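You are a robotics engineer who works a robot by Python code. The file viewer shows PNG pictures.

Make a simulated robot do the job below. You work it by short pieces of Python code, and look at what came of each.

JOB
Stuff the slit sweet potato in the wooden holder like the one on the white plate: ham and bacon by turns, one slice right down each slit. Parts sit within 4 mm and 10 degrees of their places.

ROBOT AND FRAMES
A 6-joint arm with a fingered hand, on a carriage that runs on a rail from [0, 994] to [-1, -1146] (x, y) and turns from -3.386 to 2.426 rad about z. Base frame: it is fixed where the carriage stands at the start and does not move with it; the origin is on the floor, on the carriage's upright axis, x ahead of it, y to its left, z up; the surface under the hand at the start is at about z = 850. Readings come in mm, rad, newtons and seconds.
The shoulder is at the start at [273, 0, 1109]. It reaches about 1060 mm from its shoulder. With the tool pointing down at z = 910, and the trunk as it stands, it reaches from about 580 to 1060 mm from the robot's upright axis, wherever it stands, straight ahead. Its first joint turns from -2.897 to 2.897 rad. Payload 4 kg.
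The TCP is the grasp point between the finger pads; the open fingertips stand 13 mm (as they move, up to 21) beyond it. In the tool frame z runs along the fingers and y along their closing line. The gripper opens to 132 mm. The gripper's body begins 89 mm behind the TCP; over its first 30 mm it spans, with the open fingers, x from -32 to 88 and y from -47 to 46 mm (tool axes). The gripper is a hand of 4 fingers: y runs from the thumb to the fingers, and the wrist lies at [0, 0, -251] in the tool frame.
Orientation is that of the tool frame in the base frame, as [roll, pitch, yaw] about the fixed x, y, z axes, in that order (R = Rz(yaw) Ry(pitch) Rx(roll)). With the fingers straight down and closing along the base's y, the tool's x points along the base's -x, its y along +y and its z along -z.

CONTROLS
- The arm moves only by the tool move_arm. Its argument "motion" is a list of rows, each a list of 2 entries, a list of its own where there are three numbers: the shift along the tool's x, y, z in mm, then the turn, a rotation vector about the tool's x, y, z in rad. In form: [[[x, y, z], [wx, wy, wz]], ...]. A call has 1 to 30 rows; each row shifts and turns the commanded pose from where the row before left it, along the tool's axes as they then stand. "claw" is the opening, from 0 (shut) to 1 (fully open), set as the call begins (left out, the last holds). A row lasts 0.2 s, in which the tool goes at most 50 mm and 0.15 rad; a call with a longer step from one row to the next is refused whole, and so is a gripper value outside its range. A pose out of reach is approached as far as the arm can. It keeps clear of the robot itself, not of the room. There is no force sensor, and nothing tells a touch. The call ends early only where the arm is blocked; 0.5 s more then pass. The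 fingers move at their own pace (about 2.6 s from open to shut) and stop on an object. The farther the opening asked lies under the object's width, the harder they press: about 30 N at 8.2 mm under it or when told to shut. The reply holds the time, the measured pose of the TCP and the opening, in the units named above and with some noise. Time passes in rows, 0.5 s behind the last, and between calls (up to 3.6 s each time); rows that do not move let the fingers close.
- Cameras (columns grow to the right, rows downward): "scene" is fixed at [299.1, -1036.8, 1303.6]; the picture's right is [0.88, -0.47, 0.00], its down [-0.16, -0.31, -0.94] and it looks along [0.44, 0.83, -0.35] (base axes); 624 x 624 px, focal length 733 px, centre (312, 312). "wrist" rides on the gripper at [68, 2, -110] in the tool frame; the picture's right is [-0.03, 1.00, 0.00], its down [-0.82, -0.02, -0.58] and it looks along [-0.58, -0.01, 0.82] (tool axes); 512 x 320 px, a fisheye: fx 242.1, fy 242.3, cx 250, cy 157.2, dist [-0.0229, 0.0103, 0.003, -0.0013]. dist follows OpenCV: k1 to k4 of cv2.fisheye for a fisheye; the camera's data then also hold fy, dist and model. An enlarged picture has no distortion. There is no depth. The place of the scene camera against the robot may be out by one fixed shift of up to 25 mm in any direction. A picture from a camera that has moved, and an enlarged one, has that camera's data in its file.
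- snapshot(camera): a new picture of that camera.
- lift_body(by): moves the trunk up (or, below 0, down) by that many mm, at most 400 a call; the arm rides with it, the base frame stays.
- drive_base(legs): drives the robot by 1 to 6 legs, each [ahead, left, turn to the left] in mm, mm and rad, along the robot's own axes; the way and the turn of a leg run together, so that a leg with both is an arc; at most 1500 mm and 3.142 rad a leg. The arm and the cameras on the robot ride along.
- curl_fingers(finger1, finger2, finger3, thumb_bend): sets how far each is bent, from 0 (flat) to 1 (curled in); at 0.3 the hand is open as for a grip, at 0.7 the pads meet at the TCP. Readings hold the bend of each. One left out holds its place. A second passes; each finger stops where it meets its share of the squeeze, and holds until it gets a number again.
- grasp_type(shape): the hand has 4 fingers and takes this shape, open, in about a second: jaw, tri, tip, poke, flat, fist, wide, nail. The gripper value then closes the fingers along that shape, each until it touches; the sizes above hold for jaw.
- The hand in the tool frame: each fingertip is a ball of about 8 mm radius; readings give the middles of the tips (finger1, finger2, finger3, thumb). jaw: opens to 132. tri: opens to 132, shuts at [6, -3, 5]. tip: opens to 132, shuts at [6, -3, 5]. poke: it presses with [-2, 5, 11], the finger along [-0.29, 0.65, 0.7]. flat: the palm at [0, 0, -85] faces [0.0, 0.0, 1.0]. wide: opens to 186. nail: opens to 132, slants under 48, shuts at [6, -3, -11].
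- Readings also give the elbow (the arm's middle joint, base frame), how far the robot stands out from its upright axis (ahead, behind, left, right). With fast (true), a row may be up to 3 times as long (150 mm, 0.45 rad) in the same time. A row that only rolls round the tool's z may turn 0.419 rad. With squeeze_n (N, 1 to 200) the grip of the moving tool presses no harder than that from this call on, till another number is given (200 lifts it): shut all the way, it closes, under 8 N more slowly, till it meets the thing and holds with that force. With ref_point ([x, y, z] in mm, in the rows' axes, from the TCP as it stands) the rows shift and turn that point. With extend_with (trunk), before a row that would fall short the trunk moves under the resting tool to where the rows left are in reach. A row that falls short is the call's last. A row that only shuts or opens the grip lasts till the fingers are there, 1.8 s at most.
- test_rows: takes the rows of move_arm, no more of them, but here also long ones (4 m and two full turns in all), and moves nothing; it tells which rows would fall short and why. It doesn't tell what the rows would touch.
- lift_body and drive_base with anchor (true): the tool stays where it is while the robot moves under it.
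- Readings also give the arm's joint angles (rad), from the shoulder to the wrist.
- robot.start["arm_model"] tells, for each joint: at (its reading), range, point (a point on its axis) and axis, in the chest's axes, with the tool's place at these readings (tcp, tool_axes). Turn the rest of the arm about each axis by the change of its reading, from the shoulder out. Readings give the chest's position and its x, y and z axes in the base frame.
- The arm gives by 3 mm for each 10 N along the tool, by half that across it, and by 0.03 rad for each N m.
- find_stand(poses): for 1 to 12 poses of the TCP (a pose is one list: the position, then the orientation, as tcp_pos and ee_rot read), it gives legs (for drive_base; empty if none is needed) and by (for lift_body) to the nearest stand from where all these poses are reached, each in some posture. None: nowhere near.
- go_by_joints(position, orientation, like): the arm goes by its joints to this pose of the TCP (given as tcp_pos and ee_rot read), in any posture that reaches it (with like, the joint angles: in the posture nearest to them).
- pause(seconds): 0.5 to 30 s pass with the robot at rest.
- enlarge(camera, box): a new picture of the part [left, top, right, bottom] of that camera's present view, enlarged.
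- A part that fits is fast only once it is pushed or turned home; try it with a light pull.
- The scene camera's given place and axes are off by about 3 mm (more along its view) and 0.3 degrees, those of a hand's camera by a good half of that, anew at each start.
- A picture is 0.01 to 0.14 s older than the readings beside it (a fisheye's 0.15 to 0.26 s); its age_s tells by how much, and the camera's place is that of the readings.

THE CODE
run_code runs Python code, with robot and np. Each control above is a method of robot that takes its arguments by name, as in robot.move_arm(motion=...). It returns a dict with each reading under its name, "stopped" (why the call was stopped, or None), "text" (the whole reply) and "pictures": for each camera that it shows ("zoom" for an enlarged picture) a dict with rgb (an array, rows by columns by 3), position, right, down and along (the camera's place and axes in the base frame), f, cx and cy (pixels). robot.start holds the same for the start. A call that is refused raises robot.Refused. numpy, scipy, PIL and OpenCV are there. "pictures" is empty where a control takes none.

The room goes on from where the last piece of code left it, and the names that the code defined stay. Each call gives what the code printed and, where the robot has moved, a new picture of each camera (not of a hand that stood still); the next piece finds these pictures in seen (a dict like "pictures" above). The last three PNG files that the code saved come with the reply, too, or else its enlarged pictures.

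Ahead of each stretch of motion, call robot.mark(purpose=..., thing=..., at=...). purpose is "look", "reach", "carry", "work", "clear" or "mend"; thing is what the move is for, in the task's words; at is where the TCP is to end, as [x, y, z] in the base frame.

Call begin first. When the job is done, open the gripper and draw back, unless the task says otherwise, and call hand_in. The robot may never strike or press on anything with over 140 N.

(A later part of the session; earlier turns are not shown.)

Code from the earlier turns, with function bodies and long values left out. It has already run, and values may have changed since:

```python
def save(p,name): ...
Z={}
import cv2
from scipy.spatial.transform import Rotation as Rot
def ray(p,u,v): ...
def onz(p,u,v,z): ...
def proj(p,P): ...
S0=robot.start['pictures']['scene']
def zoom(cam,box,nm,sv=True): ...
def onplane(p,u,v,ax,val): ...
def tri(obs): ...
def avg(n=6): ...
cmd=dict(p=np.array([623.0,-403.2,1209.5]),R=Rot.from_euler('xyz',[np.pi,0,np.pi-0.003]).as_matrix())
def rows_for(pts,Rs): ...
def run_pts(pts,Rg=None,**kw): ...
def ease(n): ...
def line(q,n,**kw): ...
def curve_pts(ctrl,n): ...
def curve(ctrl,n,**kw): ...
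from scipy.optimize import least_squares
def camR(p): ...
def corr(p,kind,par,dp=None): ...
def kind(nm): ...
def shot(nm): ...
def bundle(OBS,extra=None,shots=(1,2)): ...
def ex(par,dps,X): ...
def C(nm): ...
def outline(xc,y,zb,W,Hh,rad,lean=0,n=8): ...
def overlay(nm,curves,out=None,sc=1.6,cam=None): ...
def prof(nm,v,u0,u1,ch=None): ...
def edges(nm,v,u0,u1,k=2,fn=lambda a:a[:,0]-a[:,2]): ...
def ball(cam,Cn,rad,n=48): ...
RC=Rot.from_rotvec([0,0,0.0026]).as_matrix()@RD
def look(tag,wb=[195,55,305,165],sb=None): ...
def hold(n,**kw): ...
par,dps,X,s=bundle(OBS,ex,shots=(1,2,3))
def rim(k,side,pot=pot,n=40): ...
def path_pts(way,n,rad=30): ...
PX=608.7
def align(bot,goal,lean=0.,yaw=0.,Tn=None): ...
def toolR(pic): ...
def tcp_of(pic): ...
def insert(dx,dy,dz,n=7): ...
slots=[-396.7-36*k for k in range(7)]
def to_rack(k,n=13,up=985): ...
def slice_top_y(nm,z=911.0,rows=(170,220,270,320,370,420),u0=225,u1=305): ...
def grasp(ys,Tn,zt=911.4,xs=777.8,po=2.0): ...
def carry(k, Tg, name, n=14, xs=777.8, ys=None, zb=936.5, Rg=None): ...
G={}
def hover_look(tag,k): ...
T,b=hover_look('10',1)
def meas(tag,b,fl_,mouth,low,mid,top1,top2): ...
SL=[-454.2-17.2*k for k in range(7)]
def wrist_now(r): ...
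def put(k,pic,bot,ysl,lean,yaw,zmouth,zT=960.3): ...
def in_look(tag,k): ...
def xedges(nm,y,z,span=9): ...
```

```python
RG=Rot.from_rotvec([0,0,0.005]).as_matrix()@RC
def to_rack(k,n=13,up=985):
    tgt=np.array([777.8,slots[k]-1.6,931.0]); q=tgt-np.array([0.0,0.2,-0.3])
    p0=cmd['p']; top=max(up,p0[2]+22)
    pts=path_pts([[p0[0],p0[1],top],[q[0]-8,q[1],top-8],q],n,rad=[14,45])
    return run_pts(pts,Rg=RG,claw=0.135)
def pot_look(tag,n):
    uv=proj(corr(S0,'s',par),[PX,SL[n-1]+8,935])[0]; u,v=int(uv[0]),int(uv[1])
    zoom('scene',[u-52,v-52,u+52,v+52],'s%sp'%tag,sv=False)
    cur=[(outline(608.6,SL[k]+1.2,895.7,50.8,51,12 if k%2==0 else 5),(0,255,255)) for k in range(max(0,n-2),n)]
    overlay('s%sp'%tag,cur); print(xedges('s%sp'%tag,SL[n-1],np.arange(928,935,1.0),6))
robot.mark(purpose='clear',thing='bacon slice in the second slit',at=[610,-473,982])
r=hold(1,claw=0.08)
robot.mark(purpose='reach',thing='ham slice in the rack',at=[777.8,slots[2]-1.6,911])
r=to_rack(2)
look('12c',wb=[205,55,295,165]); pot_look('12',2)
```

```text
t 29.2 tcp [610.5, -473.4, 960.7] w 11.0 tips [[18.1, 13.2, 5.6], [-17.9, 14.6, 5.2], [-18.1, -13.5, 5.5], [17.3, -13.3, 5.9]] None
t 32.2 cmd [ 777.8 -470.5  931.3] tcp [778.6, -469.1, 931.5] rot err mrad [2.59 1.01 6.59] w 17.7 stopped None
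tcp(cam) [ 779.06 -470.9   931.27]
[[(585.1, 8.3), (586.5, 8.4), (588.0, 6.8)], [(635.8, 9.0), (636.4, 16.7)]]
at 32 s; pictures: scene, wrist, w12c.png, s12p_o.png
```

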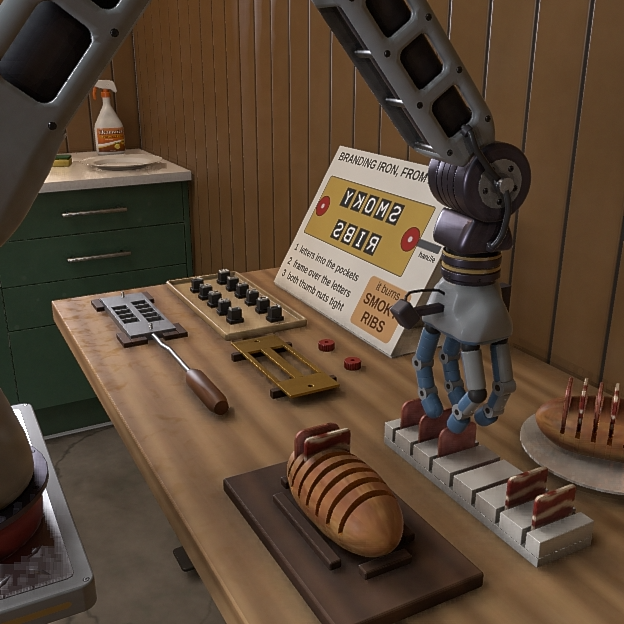

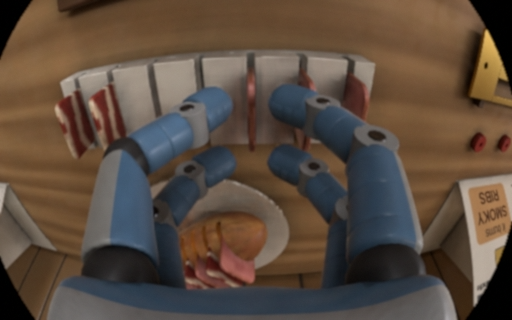

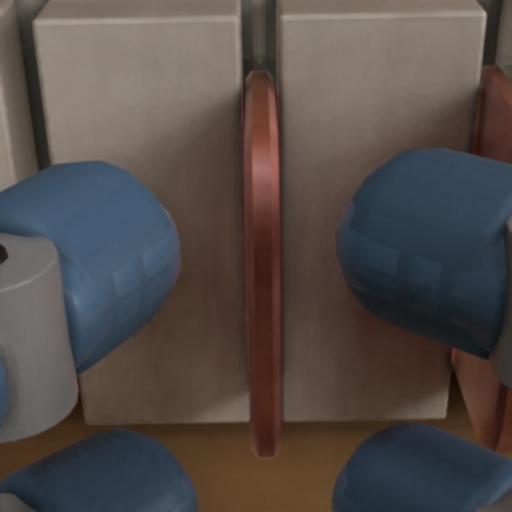

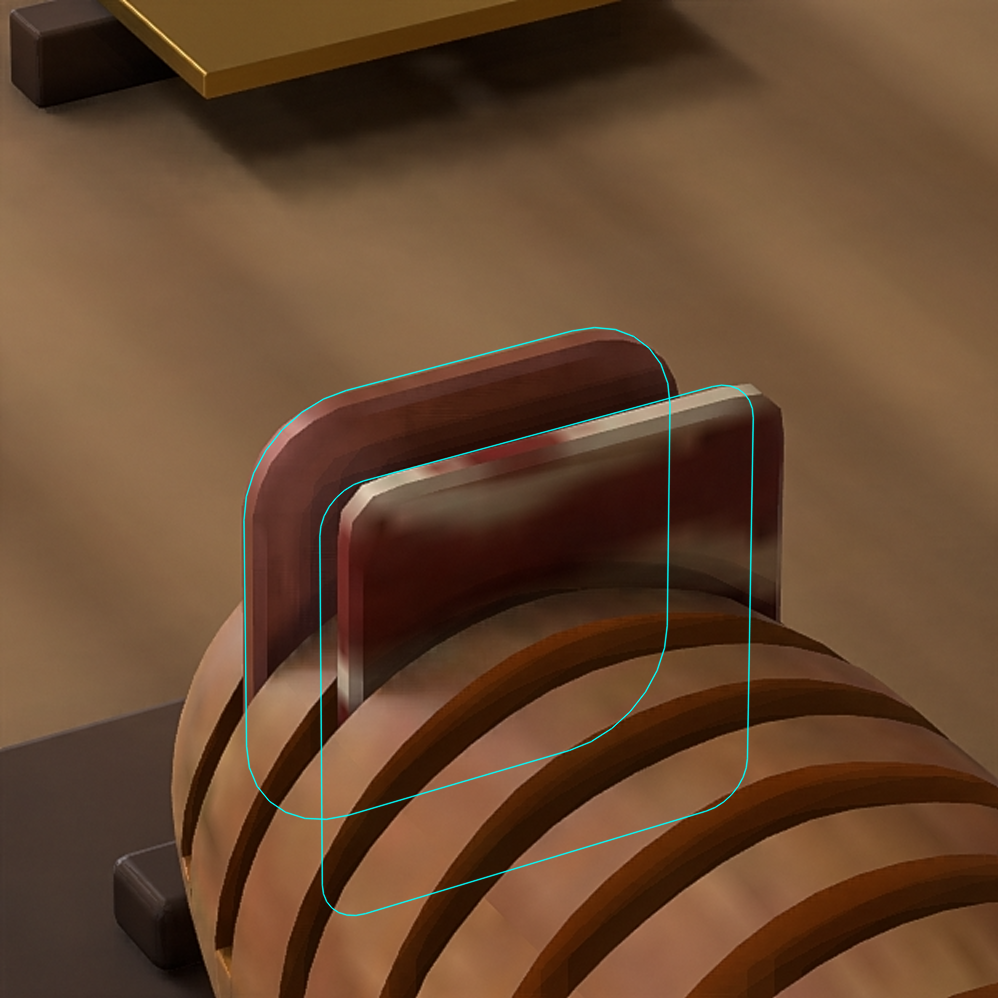

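```python
ys=onz(C('w12c'),263.5,250,911)[1]; print(ys)
r=grasp(ys,tcp_of(Z['w12c']),zt=911.6,xs=777.3,po=1.6)
Tg=tcp_of(wrist_now(r))
r=carry(2,Tg,'ham slice to the third slit',ys=ys,zb=938)
T,b=hover_look('13',2); print(r['fingertips'])
```

```text
-469.45661778585674
t 33.3 cmd [ 776.04 -470.66  911.63] tcp [776.2, -470.9, 911.8] rot err mrad [2.59 1.01 6.59] w 17.7 stopped None
t 34.8 tcp [776.3, -470.8, 912.1] w 1.5 tips [[18.1, 6.9, 5.7], [-18.3, 7.5, 5.8], [-18.4, -6.7, 5.5], [19.6, -7.5, 4.0]] None
grasp T [ 775.23 -470.75  911.05]
t 38.0 cmd [ 606.13 -490.49  988.95] tcp [605.5, -490.3, 988.8] rot err mrad [2.59 0.01 6.59] w 0.4 stopped None
T [ 606.59 -489.23  988.65] rot [ 2.81 -0.76  6.75]
predicted bottom [ 609.16 -487.94  938.  ]
[[17.9, 3.3, 3.4], [-18.3, 7.5, 5.8], [-17.8, -8.1, 5.1], [19.8, -4.2, 3.4]]
at 38 s; pictures: scene, wrist, w13c.png, w13d.png, s13c_o.png
```

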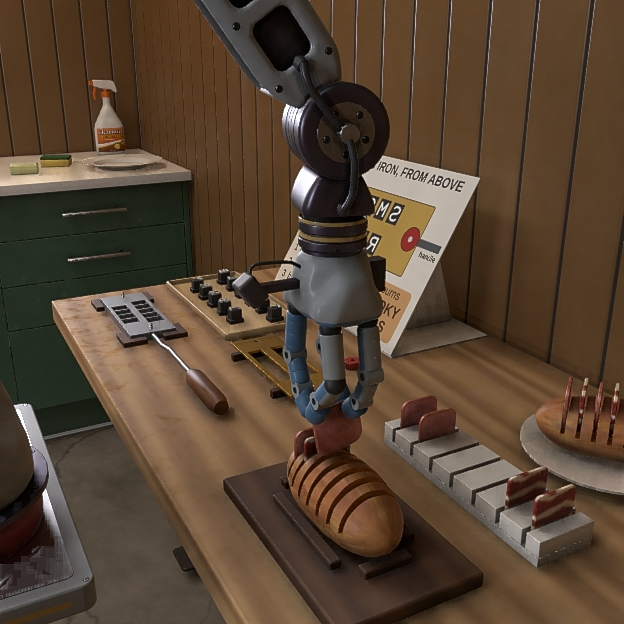

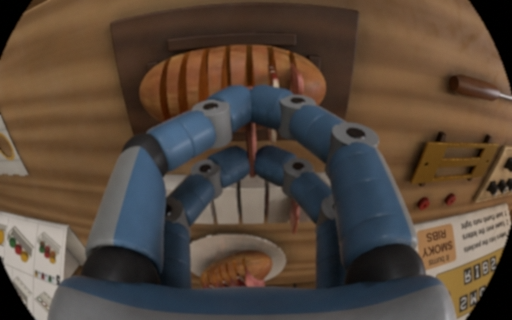

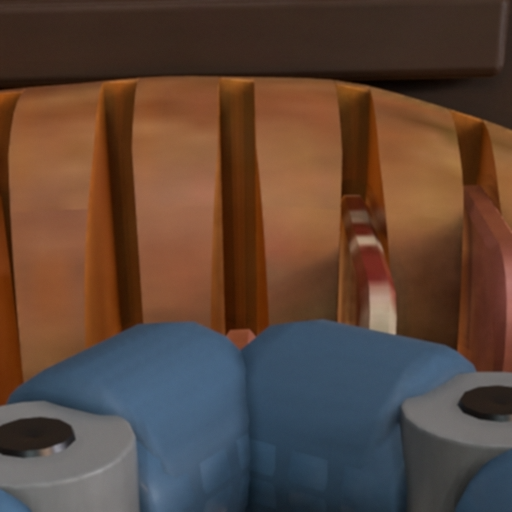

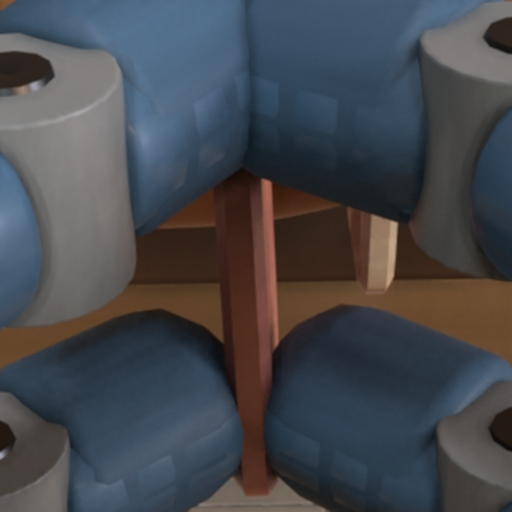

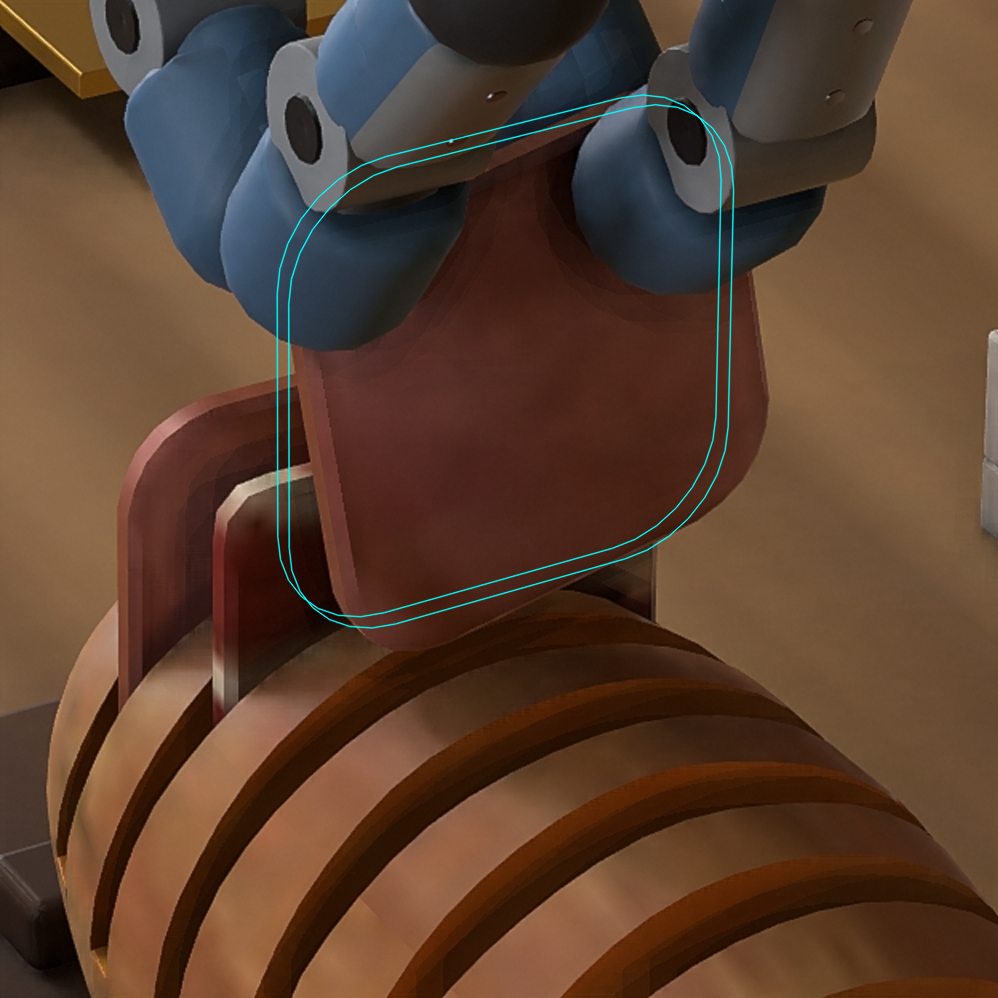

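```python
def slice_pts(pose,rad,dy,n=14):
    o=outline(0,dy,0,50.8,51,rad,n=n)
    return np.array(pose[:3])+o@Rot.from_rotvec(pose[3:]).as_matrix().T
def dist_poly(uv,poly):
    a=poly[:-1];bb=poly[1:];dd=bb-a;t=np.clip(((uv-a)*dd).sum(1)/((dd*dd).sum(1)+1e-9),0,1); e=uv-(a+t[:,None]*dd); i=np.argmin((e*e).sum(1))
    return (dd[i,0]*e[i,1]-dd[i,1]*e[i,0])/np.linalg.norm(dd[i])
sc_=C('s13c'); c=C('w13c'); d=C('w13d')
back=np.array([(297,372),(312,465),(328,560),(500,154),(570,126)])/1.6
front=np.array([(751,275),(766,385),(470,629),(560,586),(690,524)])/1.6
def f(p):
    res=[dist_poly(uv,proj(sc_,slice_pts(p,12,1.2))) for uv in back]+[dist_poly(uv,proj(sc_,slice_pts(p,12,-1.2))) for uv in front]
    Rm=Rot.from_rotvec(p[3:]).as_matrix()
    def offp(cam,uv,ax,val,want):
        o=Rm.T@(cam['position']-p[:3]); dd=Rm.T@ray(cam,*uv); q=o+dd*(val-o[ax])/dd[ax]; return (q[1]-want)*10
    res+=[offp(d,(241,220),2,51,0),offp(d,(247,320),2,51,0),offp(d,(256,485),2,49,0),offp(d,(278,310),2,6,2.3)*0.5]
    q=Rm@np.array([-24.6,0,8])+p[:3]; res.append((proj(c,q)[0][0]-240)*1.5)
    res.append((proj(c,slice_pts(p,12,0))[:,1].min()-330)*0.5)
    return res
s=least_squares(f,[615,-488,936,0,-0.19,0]); pose=s.x; print(pose[:3],pose[3:]*1000,s.fun)
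cur=[(slice_pts(pose,12,dy),(0,255,255)) for dy in (-1.2,1.2)]
overlay('s13c',cur); overlay('w13d',[(slice_pts(pose,12,dy),(0,255,255)) for dy in (-2.3,2.3)])
T=tcp_of(Z['w13c']); Rm=Rot.from_rotvec(pose[3:]).as_matrix()
for t in r['fingertips']: print(Rm.T@(T+toolR(Z['w13c'])@np.array(t)-pose[:3]))
```

```text
[ 616.59 -487.47  936.48] [  22.24 -163.19   41.35] [ 0.86  0.81  0.33 -1.56 -3.55 -0.94 -0.19 -2.02 -1.79 -1.07  1.31  1.21 -0.81 -0.96  1.77 -4.62]
[-19.52   3.54  52.59]
[15.93  6.39 44.29]
[15.03 -9.17 45.4 ]
[-21.65  -3.89  53.06]
at 38 s; pictures: s13c_o.png, w13d_o.png
```

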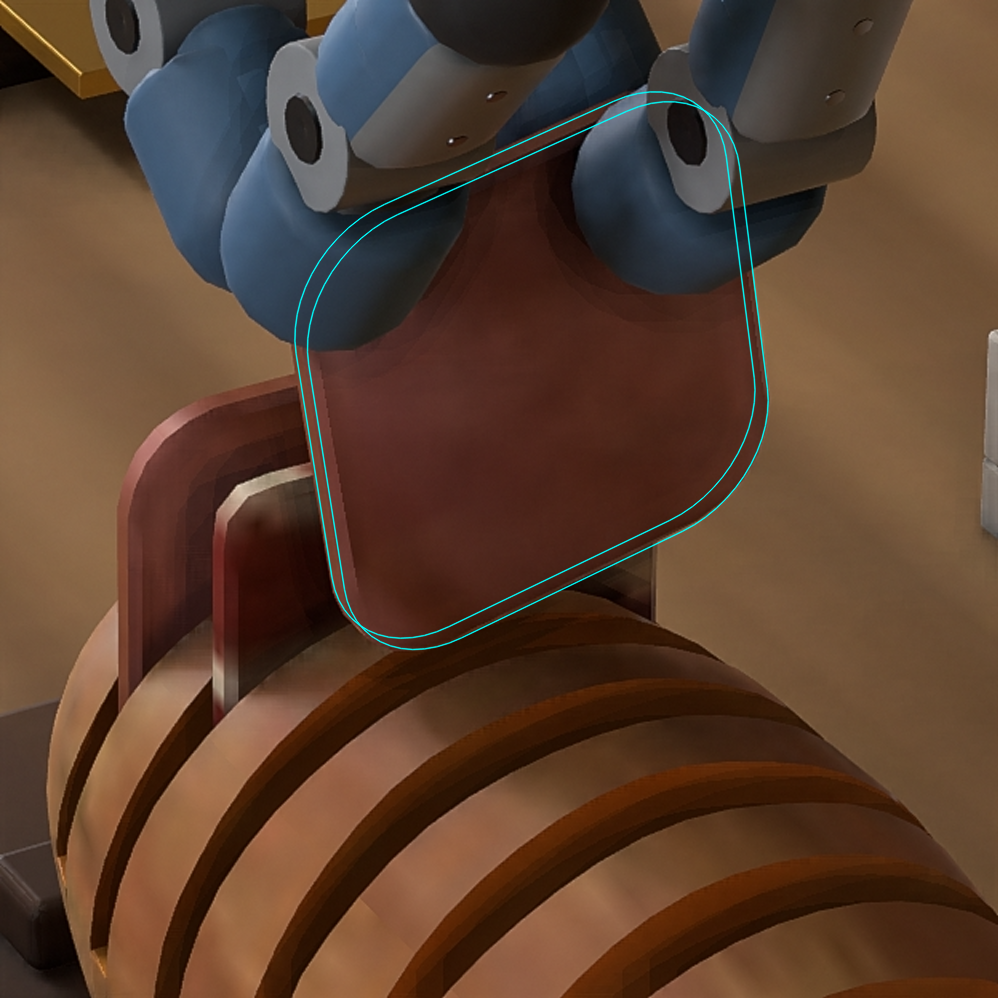

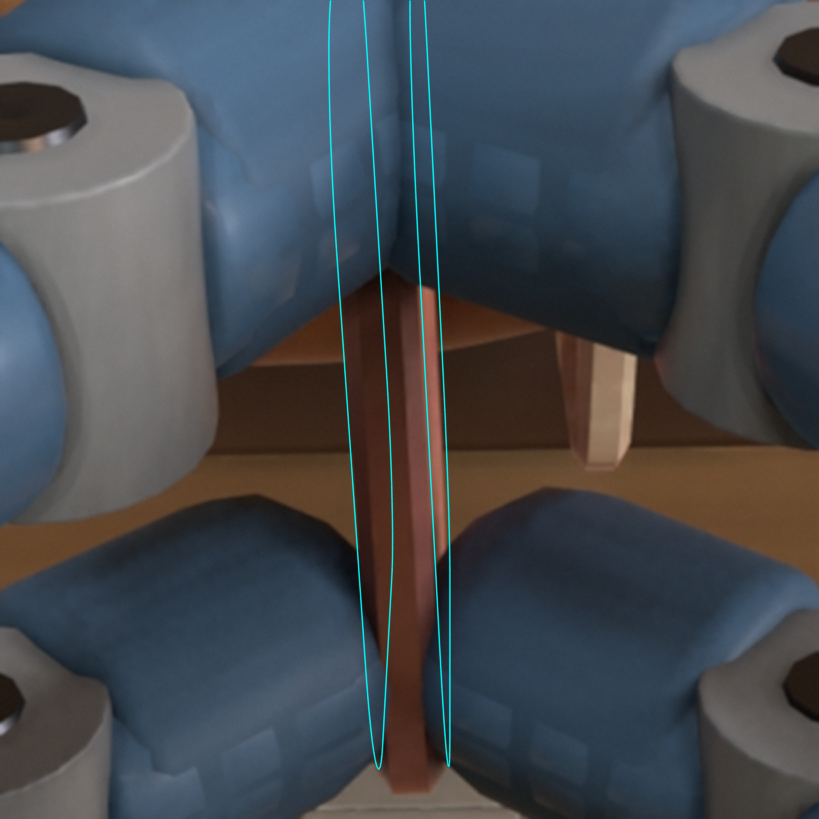

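```python
print(xedges('s13c',SL[1],np.arange(928,935,1.0),4)[0])
def reposition(pic,pose,goal,n,lift=0.0):
    T=tcp_of(pic); Q=Rot.from_rotvec(pose[3:]).inv(); b0=np.array(pose[:3]); goal=np.array(goal,float)
    pts=[];Rs=[]; e=ease(n)
    for i,s_ in enumerate(e):
        Qi=Rot.from_rotvec(Q.as_rotvec()*s_).as_matrix()
        bi=b0+(goal-b0)*s_+np.array([0,0,lift*np.sin(np.pi*(i+1)/n)])
        pts.append(cmd['p']+(bi+Qi@(T-b0))-T); Rs.append(Qi@cmd['R'])
    r=robot.move_arm(motion=rows_for(pts,Rs)); cmd['p']=pts[-1]; cmd['R']=Rs[-1]
    print('t',r['time'],'cmd',cmd['p'],'tcp',r['tcp_pos'],r['ee_rot'],r['stopped'],r['fingertips']); return r
def carry_pose(pic0,pose,pic1):
    dR=toolR(pic1)@toolR(pic0).T
    return np.r_[tcp_of(pic1)+dR@(np.array(pose[:3])-tcp_of(pic0)),Rot.from_matrix(dR@Rot.from_rotvec(pose[3:]).as_matrix()).as_rotvec()]
robot.mark(purpose='mend',thing='ham slice, set upright over the fifth slit',at=[611,SL[4],988])
r=reposition(Z['w13c'],pose,[PX,SL[4],936.5],7,lift=9)
def hover2(tag,k,pic0,pose):
    zoom('wrist',[210,35,295,120],'w%sc'%tag); zoom('wrist',[210,95,295,180],'w%sd'%tag)
    uv=proj(corr(S0,'s',par),[PX,SL[k],948])[0]; u,v=int(uv[0]),int(uv[1])
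    zoom('scene',[u-52,v-52,u+52,v+52],'s%sc'%tag,sv=False)
    p=carry_pose(pic0,pose,Z['w%sc'%tag]); print('pose',p[:3],p[3:]*1000)
    overlay('s%sc'%tag,[(slice_pts(p,12 if k%2==0 else 5,dy),(0,255,255)) for dy in (-1.2,1.2)]); return p
pose14=hover2('14',4,Z['w13c'],pose)
```

```text
[(585.2, 8.2), (586.5, 10.1)]
t 39.9 cmd [ 606.81 -524.62  989.92] tcp [606.9, -524.6, 990.1] [-3.113, -0.16, 3.106] None [[17.9, 3.3, 3.4], [-18.3, 7.5, 5.8], [-17.8, -8.1, 5.1], [19.8, -4.2, 3.4]]
pose [ 607.26 -525.66  936.81] [-5.99 -1.75  3.08]
at 40 s; pictures: scene, wrist, w14c.png, w14d.png, s14c_o.png
```

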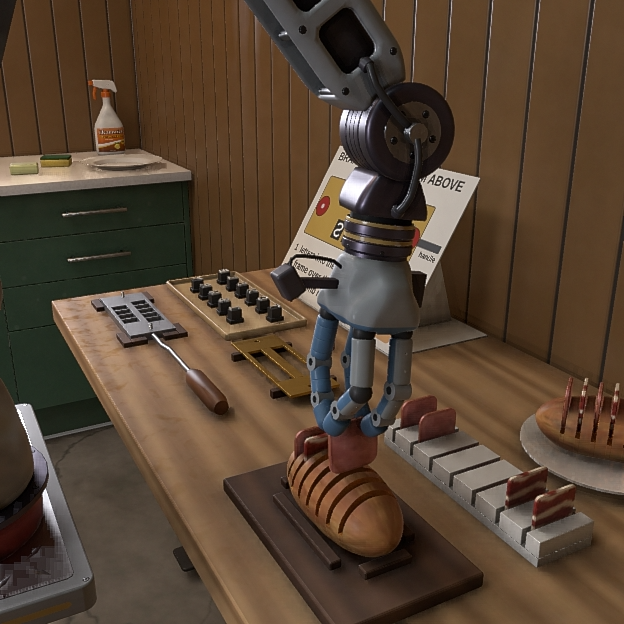

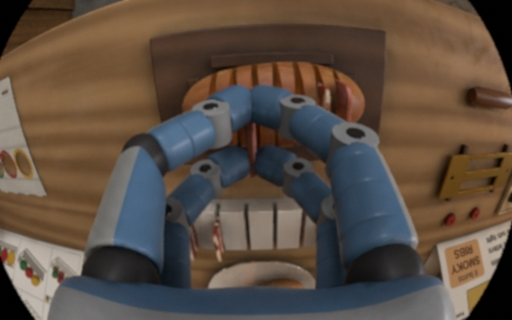

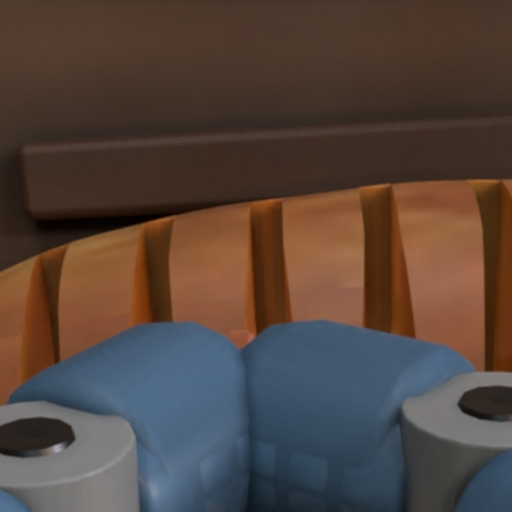

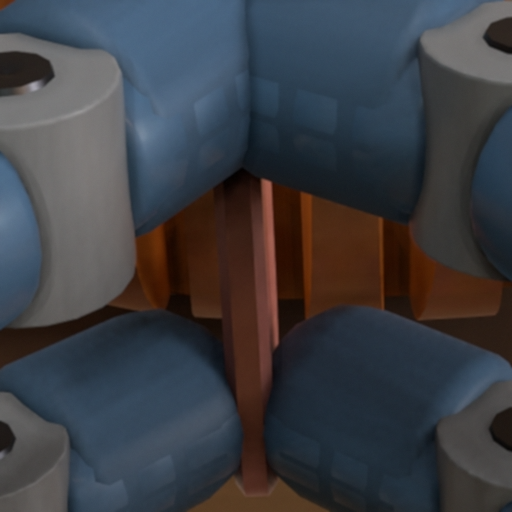

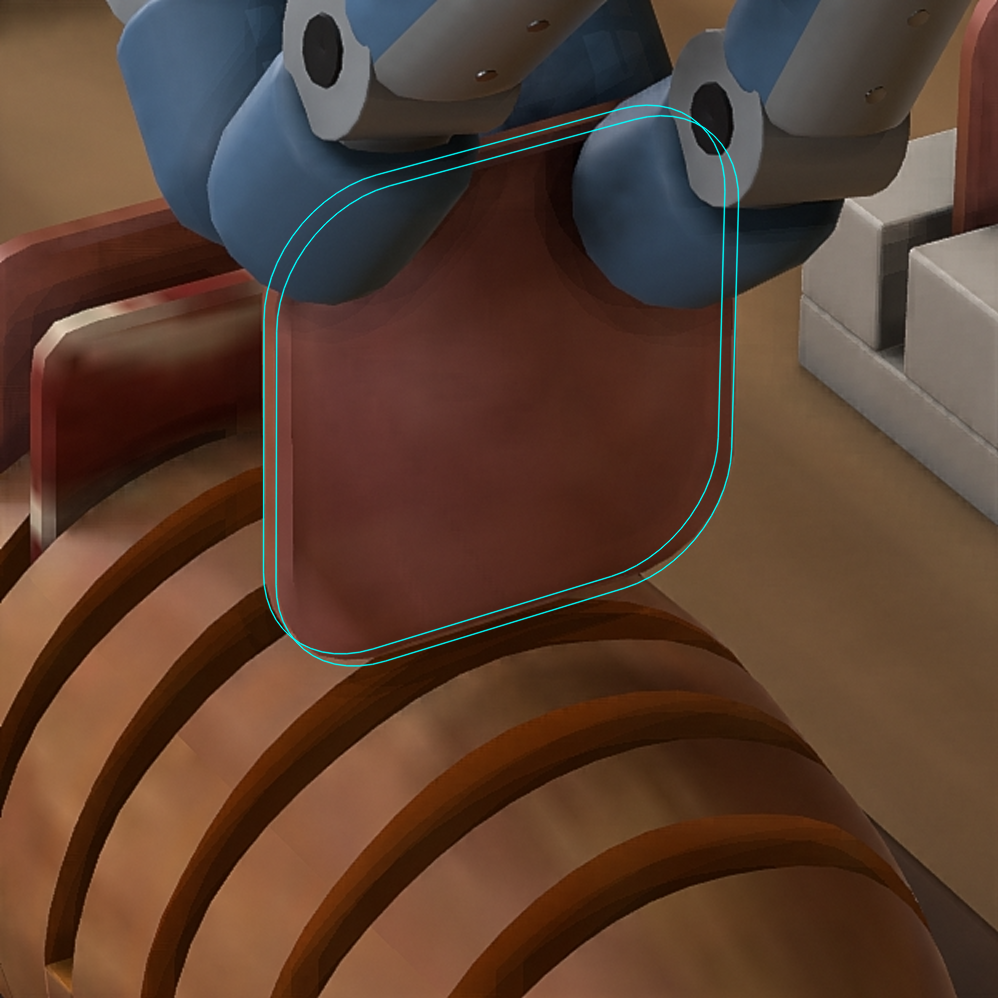

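```python
c=C('w14c'); d=C('w14d')
for uv in [(40,255),(68,245),(144,223),(174,217),(251,203),(283,199),(361,186),(392,183),(469,180),(502,179)]: print(uv,onz(c,*uv,895.8))
for uv in [(247,310),(291,310),(364,310),(413,320)]: print(uv,onz(c,*uv,925))
for uv in [(278,299),(303,299),(384,297),(411,297),(168,295),(189,295)]: print('far',uv,onz(d,*uv,895.8))
print(onplane(c,240,332,0,583.0),onz(d,241,220,988.5),onz(d,247,320,988.5),onz(d,256,485,986.5))
print(SL)
```

```text
(40, 255) [ 578.17 -559.75  895.8 ]
(68, 245) [ 576.88 -555.01  895.8 ]
(144, 223) [ 574.2 -542.4  895.8]
(174, 217) [ 573.55 -537.52  895.8 ]
(251, 203) [ 572.12 -525.12  895.8 ]
(283, 199) [ 571.79 -520.02  895.8 ]
(361, 186) [ 570.54 -507.68  895.8 ]
(392, 183) [ 570.36 -502.82  895.8 ]
(469, 180) [ 570.56 -490.79  895.8 ]
(502, 179) [ 570.68 -485.66  895.8 ]
(247, 310) [ 584.05 -525.57  925.  ]
(291, 310) [ 584.36 -519.33  925.  ]
(364, 310) [ 584.88 -509.01  925.  ]
(413, 320) [ 586.6  -502.09  925.  ]
far (278, 299) [ 647.1  -524.61  895.8 ]
far (303, 299) [ 647.27 -520.49  895.8 ]
far (384, 297) [ 647.46 -507.19  895.8 ]
far (411, 297) [ 647.64 -502.77  895.8 ]
far (168, 295) [ 645.63 -542.72  895.8 ]
far (189, 295) [ 645.78 -539.25  895.8 ]
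[ 583.   -525.72  949.16] [ 599.76 -525.2   988.5 ] [ 609.72 -525.18  988.5 ] [ 628.91 -525.34  986.5 ]
[-454.2, -471.4, -488.59999999999997, -505.79999999999995, -523.0, -540.2, -557.4]
at 40 s; pictures: none, as the robot has not moved
```

```python
PX=608.8; SL=[-454.2,-471.4,-488.4,-505.4,-522.6,-540.0,-557.3]
def put(k,pic,bot,ysl,lean,yaw,zmouth,zT=None,zbot=None,px=None):
    px=PX if px is None else px
    T=tcp_of(pic); bot=np.array(bot,float); loc=toolR(pic).T@(bot-T)
    q,Rg=align(bot,[px,ysl,zmouth],lean,yaw,T)
    r=line(q,3,Rg=Rg); p2=wrist_now(r); T2=tcp_of(p2); b2=T2+toolR(p2)@loc
    dR=Rot.from_matrix(toolR(p2)@toolR(pic).T).as_rotvec()
    print('bottom at mouth',b2,'lean',lean-dR[0],'yaw',yaw+dR[2])
    dy=ysl-b2[1]; dx=px-b2[0]
    if abs(dy)>1.8: print('not inserted'); return r
    dz=zT-T2[2] if zT else zbot-b2[2]
    r=insert(0.6*dx,0.8*dy,dz,n=7 if zbot else 6); p3=wrist_now(r); T3=tcp_of(p3); print('T',T3,'bottom',T3+toolR(p3)@loc,r['fingertips'])
    return r
robot.mark(purpose='carry',thing='ham slice into the fifth slit',at=[608.4,-522,949])
r=put(4,Z['w14c'],[607.3,-525.55,937.5],-522.55,-0.006,0.0,935.5,zbot=896.8)
in_look('15',4); print(xedges('s15c',SL[4],np.arange(927,931,1.0),5))
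```

```text
t 40.9 cmd [ 608.31 -521.3   987.92] tcp [607.7, -521.5, 988.8] rot err mrad [-25.68 160.48 -33.23] w 0.4 stopped None
bottom at mouth [ 609.18 -520.94  934.46] lean -0.005927937604413829 yaw -0.0034846092965513404
t 42.6 cmd [ 608.08 -522.59  950.26] tcp [608.8, -522.5, 949.9] rot err mrad [-25.68 160.48 -33.23] w 0.5 stopped None
T [ 607.11 -522.12  948.6 ] bottom [ 608.63 -522.03  896.16] [[17.9, 3.3, 3.4], [-18.3, 7.5, 5.8], [-17.8, -8.1, 5.1], [19.8, -4.2, 3.4]]
[[(583.2, 2.5), (584.6, 8.2), (586.3, 6.8)], [(630.6, 0.4), (631.6, 1.1), (632.4, 1.2), (632.7, 1.2), (633.1, 1.2), (633.8, 1.2), (634.5, 1.3), (635.0, 0.9), (635.9, 0.5), (637.7, 0.5)]]
at 43 s; pictures: scene, wrist, w15c.png, s15c.png
```

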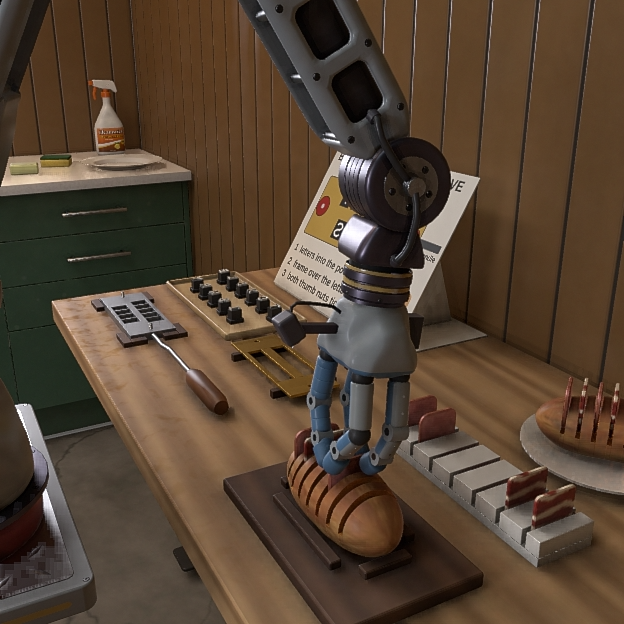

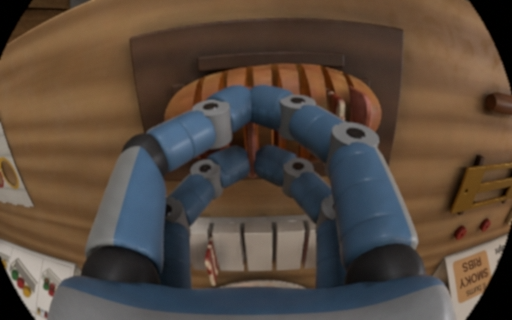

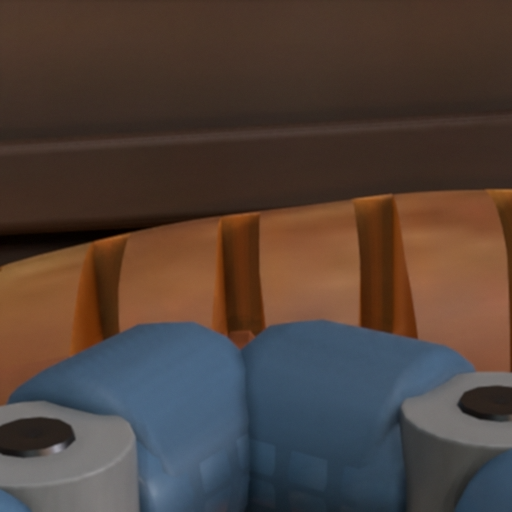

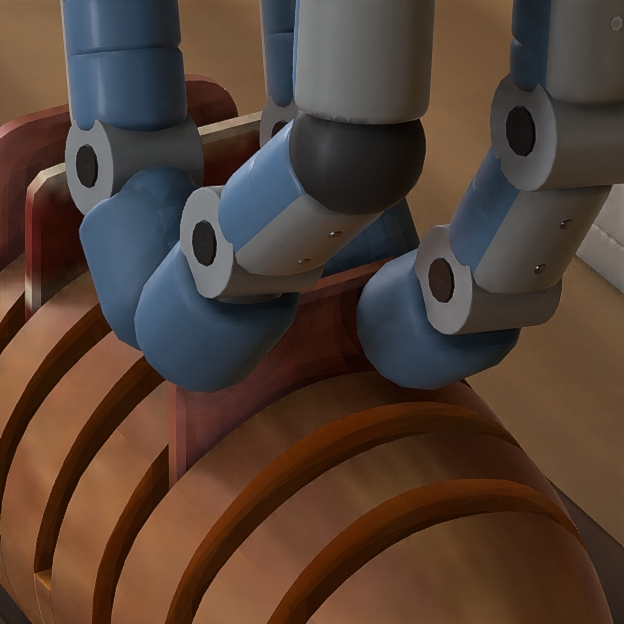

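```python
def pot_look(tag,ks):
    k=ks[0]; uv=proj(corr(S0,'s',par),[PX,SL[k]+4,935])[0]; u,v=int(uv[0]),int(uv[1])
    zoom('scene',[u-56,v-56,u+56,v+56],'s%sp'%tag,sv=False)
    cur=[(outline(608.6,SL[k]+1.2,895.7,50.8,51,12 if k%2==0 else 5),(0,255,255)) for k in ks]
    overlay('s%sp'%tag,cur)
    for k in ks: print(k,xedges('s%sp'%tag,SL[k],np.arange(928,935,1.0),6))
robot.mark(purpose='clear',thing='ham slice in the fifth slit',at=[608,-522,982])
r=hold(1,claw=0.135)
robot.mark(purpose='reach',thing='bacon slice in the rack',at=[777.8,slots[5]-1.6,911])
r=to_rack(5)
look('16c',wb=[205,55,295,165]); pot_look('16',[4,1])
```

```text
t 43.7 tcp [608.8, -522.5, 950.3] w 18.0 tips [[18.4, 16.8, 4.9], [-18.0, 15.9, 4.6], [-18.3, -17.0, 5.5], [18.7, -16.8, 4.8]] None
t 46.7 cmd [ 777.8 -578.5  931.3] tcp [777.8, -577.0, 930.2] rot err mrad [0.59 3.   3.59] w 17.6 stopped None
tcp(cam) [ 776.9  -575.51  930.43]
4 [[(585.4, 4.0), (586.7, 5.2), (588.4, 4.5)], [(636.1, 5.9), (636.5, 7.5)]]
1 [[(585.1, 7.5), (586.4, 9.2), (588.0, 5.8)], [(635.7, 8.5), (636.3, 18.1)]]
at 47 s; pictures: scene, wrist, w16c.png, s16p_o.png
```

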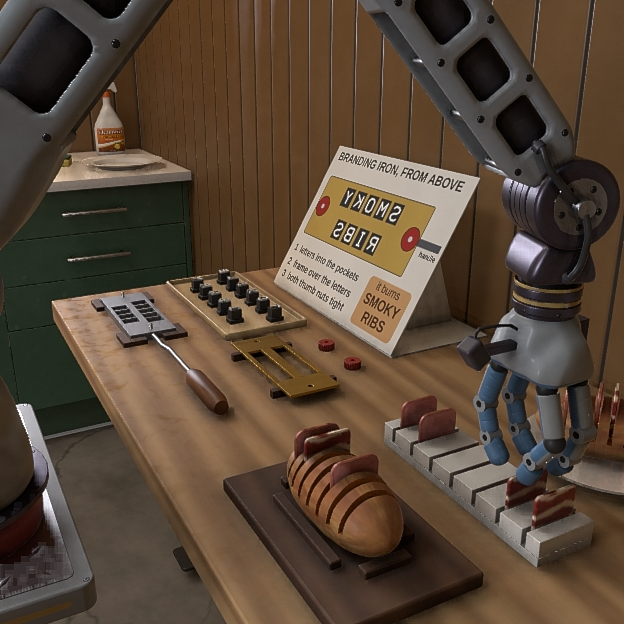

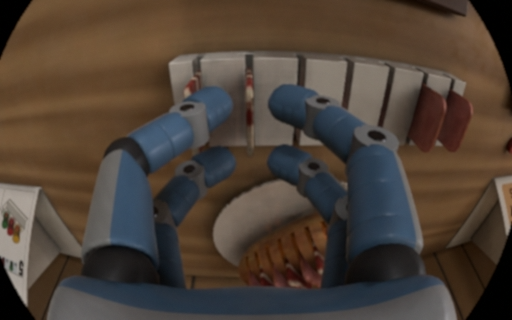

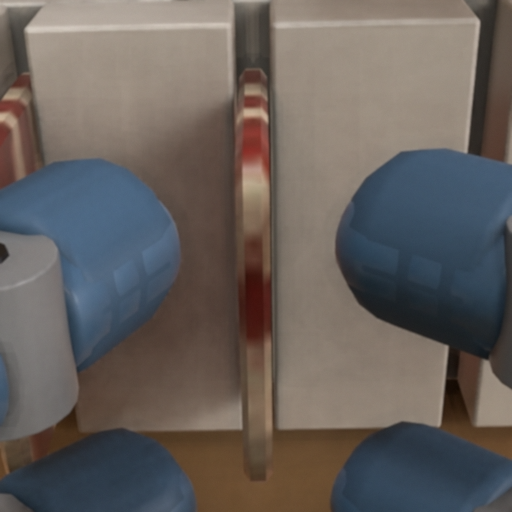

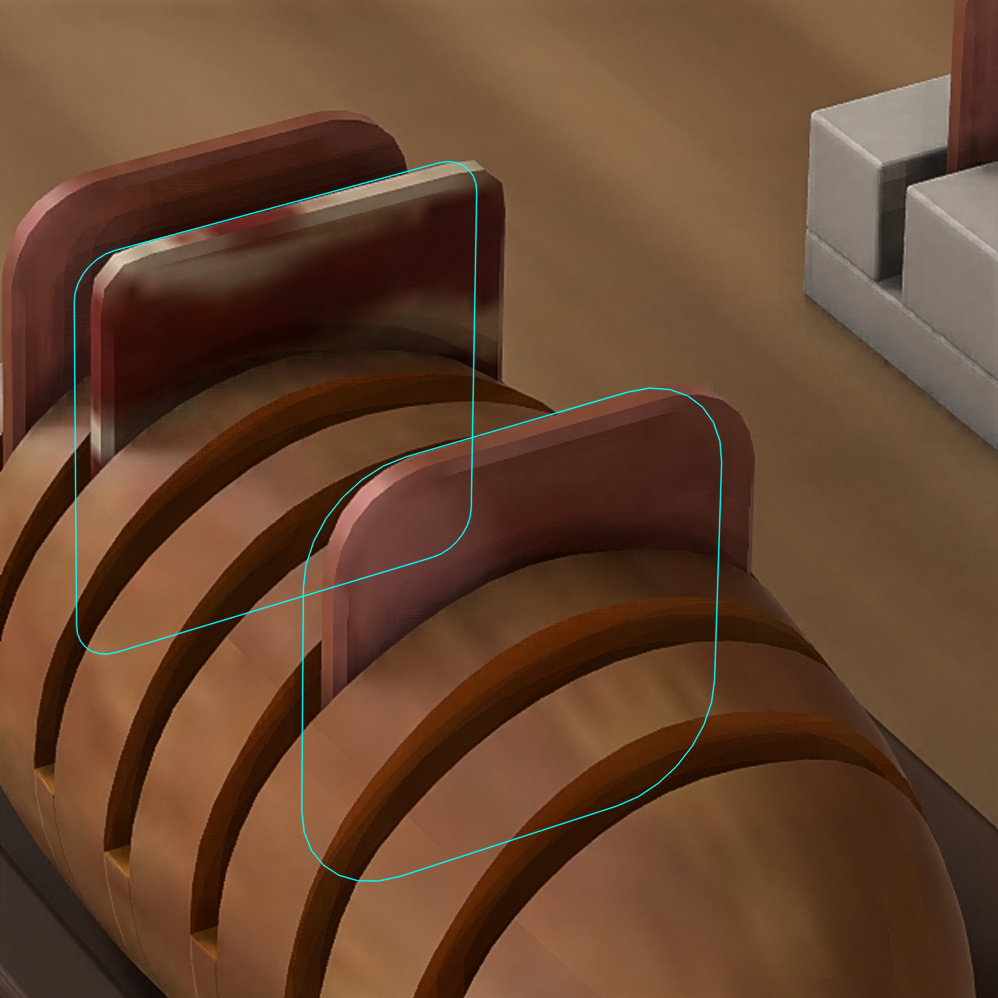

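```python
ys=onz(C('w16c'),255.5,250,911)[1]; print(ys)
Tn=tcp_of(Z['w16c']); 
def grasp2(ys,Tn,zt,xs=777.8,po=1.6,gain=0.6):
    # blend: the arm's standing error changes from move to move, so only part of it is fed back
    goal=np.array([xs,ys-po,zt]); bias=np.array([0.0,0.5,-0.3])
    q=goal-(gain*(Tn-cmd['p'])+(1-gain)*bias)
    r=line(q,4); pic=wrist_now(r); T=tcp_of(pic); print('at slice',T,'goal',goal); return r,T,goal
r,T,goal=grasp2(ys,Tn,911.0)
if abs(T[0]-goal[0])<2.5 and abs(T[1]-goal[1])<2.0:
    r=hold(1,claw=0.0,squeeze_n=10); Tg=tcp_of(wrist_now(r)); print(Tg)
look('17F',wb=[170,60,340,200])
```

```text
-575.07980690392
t 47.9 cmd [ 778.34 -578.67  911.64] tcp [778.6, -578.3, 912.0] rot err mrad [0.59 1.   3.59] w 17.6 stopped None
at slice [ 777.82 -576.28  910.64] goal [ 777.8  -576.68  911.  ]
t 49.2 tcp [778.5, -578.2, 912.0] w 1.0 tips [[17.9, 6.8, 4.7], [-18.1, 6.6, 4.4], [-18.2, -8.6, 4.5], [19.2, -8.3, 4.7]] None
[ 777.81 -576.17  910.73]
tcp(cam) [ 777.81 -576.17  910.73]
at 49 s; pictures: scene, wrist, w17F.png
```

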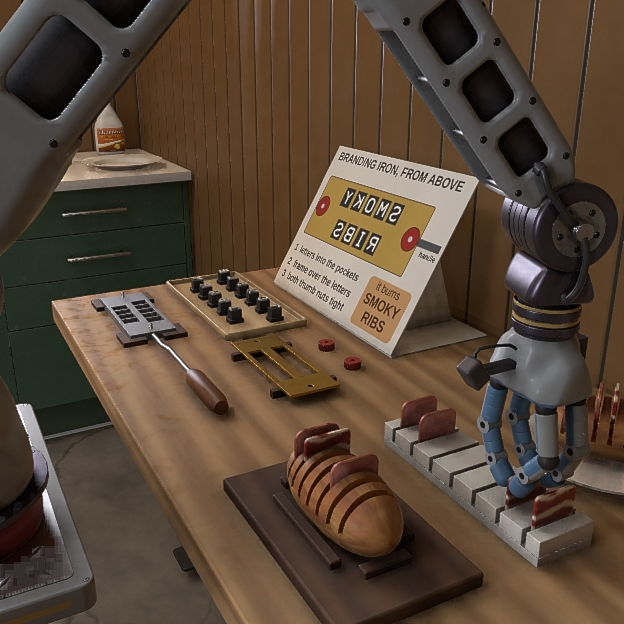

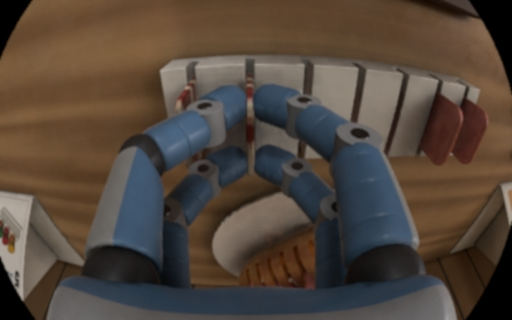

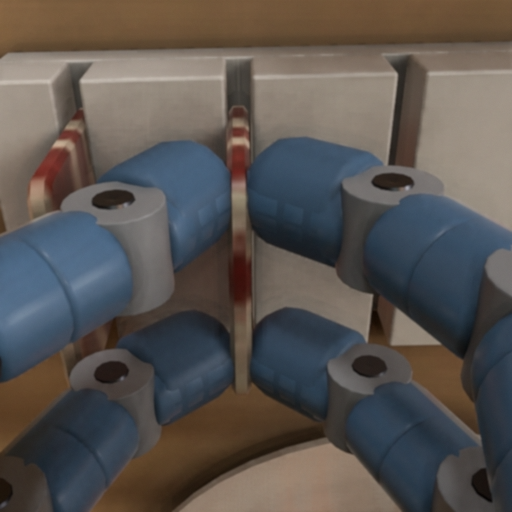

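```python
def carry(k,rel,name,n=15,zb=938.0,px=608.0):
    G['rel']=np.array(rel,float)
    q=np.array([px,SL[k],zb])+G['rel']-np.array([0,0.6,-0.3]); p0=cmd['p']; top=q[2]+19
    pts=path_pts([[p0[0],p0[1],top],[q[0]+45,q[1],top],q],n,rad=[42,30])
    robot.mark(purpose='carry',thing=name,at=[float(q[0]),float(q[1]),960.0 if k!=6 else 946.0])
    return run_pts(pts)
r=carry(3,[0.2,-0.6,50.6],'bacon slice to the fourth slit')
T,b=hover_look('18',3); print(r['fingertips'])
```

```text
t 52.5 cmd [ 608.2 -506.6  988.9] tcp [607.7, -505.4, 989.5] rot err mrad [0.59 1.   3.59] w 0.9 stopped None
T [ 608.24 -505.27  989.08] rot [ 1.81 -1.17  4.8 ]
predicted bottom [ 608.04 -504.67  938.48]
[[17.9, 6.8, 4.7], [-18.1, 6.6, 4.4], [-18.2, -8.6, 4.5], [19.2, -8.3, 4.7]]
at 53 s; pictures: scene, wrist, w18c.png, w18d.png, s18c_o.png
```

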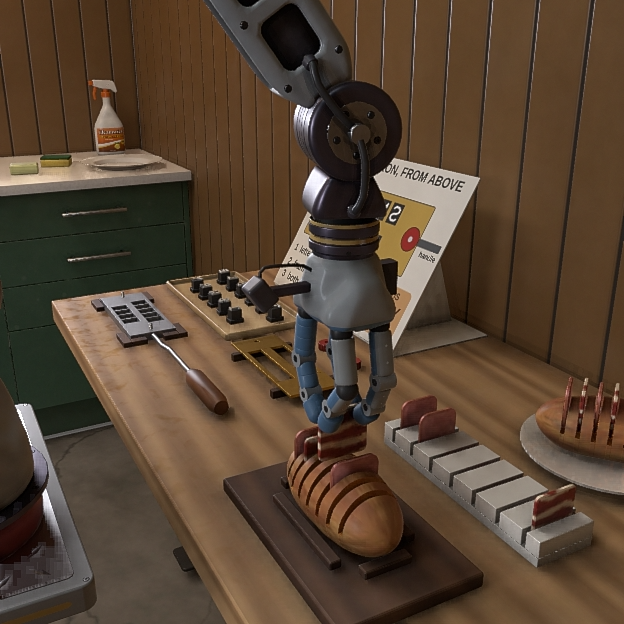

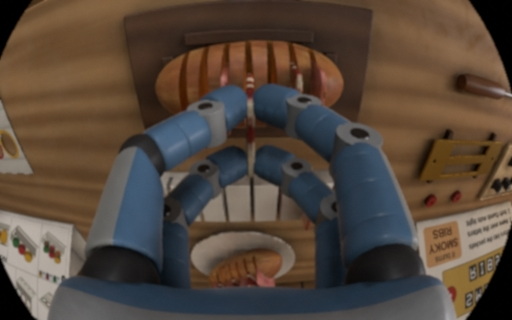

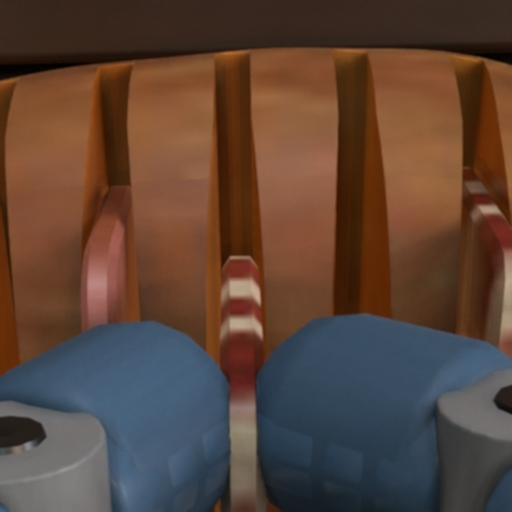

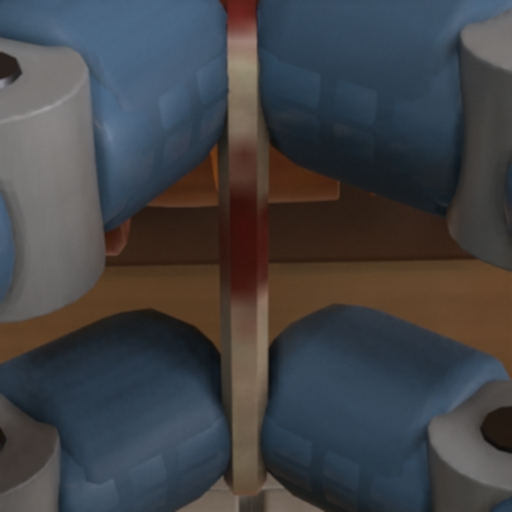

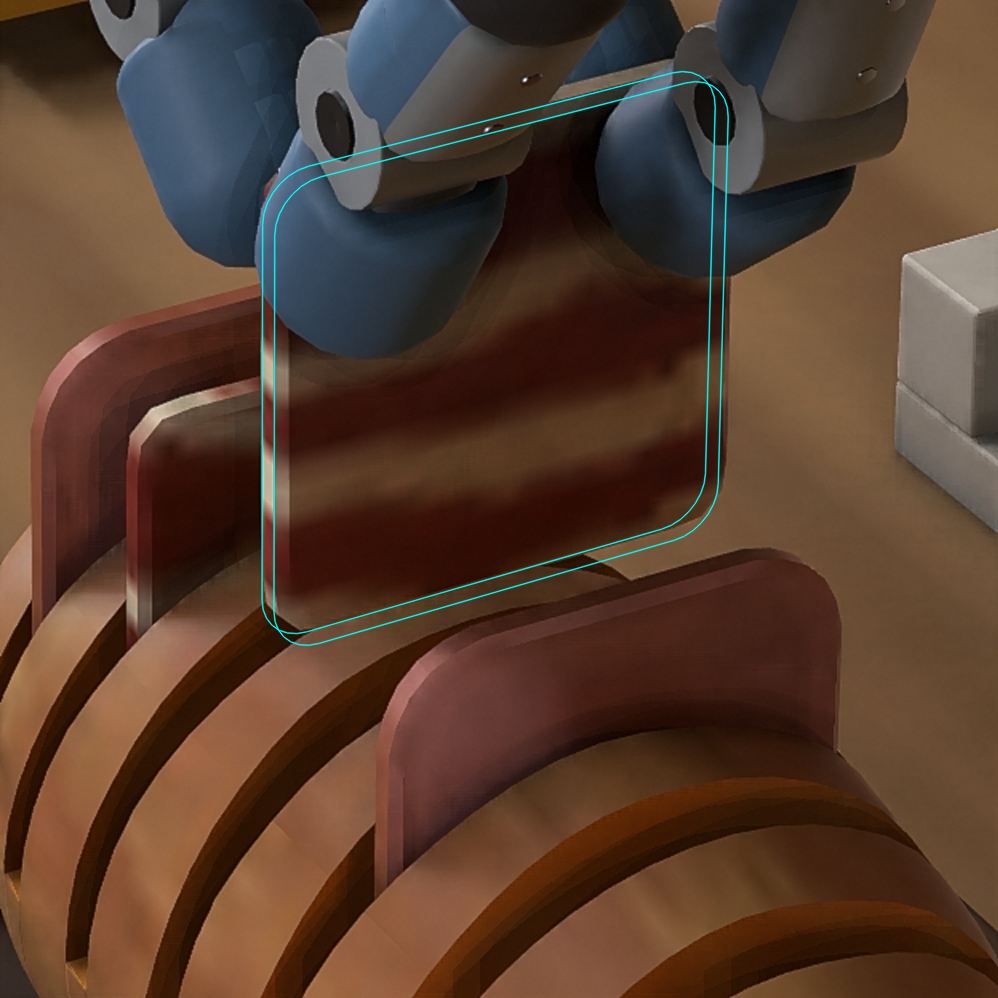

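```python
meas('18',b,[(215,54),(250,51)],[(207,260),(262,260)],(240,262),(242,335),(244,250),(247,470))
print(xedges('s18c',-504.7,np.arange(950,962,1.0),5))
```

```text
floor [ 568.12 -507.95  896.  ] [ 567.84 -502.86  896.  ] mid -505.40054948400336
mouth [ 588.91 -509.24  926.  ] [ 589.06 -501.79  926.  ] mid -505.5159324607396
low [ 583.24 -504.67  947.18] mid [ 582.84 -504.48  974.04]
top [ 604.08 -504.71  989.48] [ 630.02 -504.89  988.98]
[[(582.7, 44.4), (584.0, 18.6), (585.7, 16.7)], [(633.6, 6.7), (634.1, 10.9)]]
at 53 s; pictures: none, as the robot has not moved
```

```python
r=insert(-0.5,-0.7,959.8-989.2,n=7)
in_look('19',3); print(tcp_of(Z['w19c']),r['fingertips'],xedges('s19c',SL[3],np.arange(935,942,1.0),5))
```

```text
t 54.2 cmd [ 607.7 -507.3  959.5] tcp [607.9, -506.9, 958.7] rot err mrad [0.59 1.   4.59] w 0.9 stopped None
[ 608.36 -507.07  956.93] [[17.9, 6.8, 4.7], [-18.1, 6.6, 4.4], [-17.7, -8.2, 5.2], [19.2, -8.3, 4.7]] [[(581.5, 37.8), (582.9, 22.7), (584.5, 12.7)], [(630.3, 0.6), (633.5, 0.5), (634.1, 0.6), (634.9, 0.4), (635.1, 0.4), (635.9, 0.5), (636.5, 0.7), (637.0, 0.7), (638.6, 0.4)]]
at 54 s; pictures: scene, wrist, w19c.png, s19c.png
```

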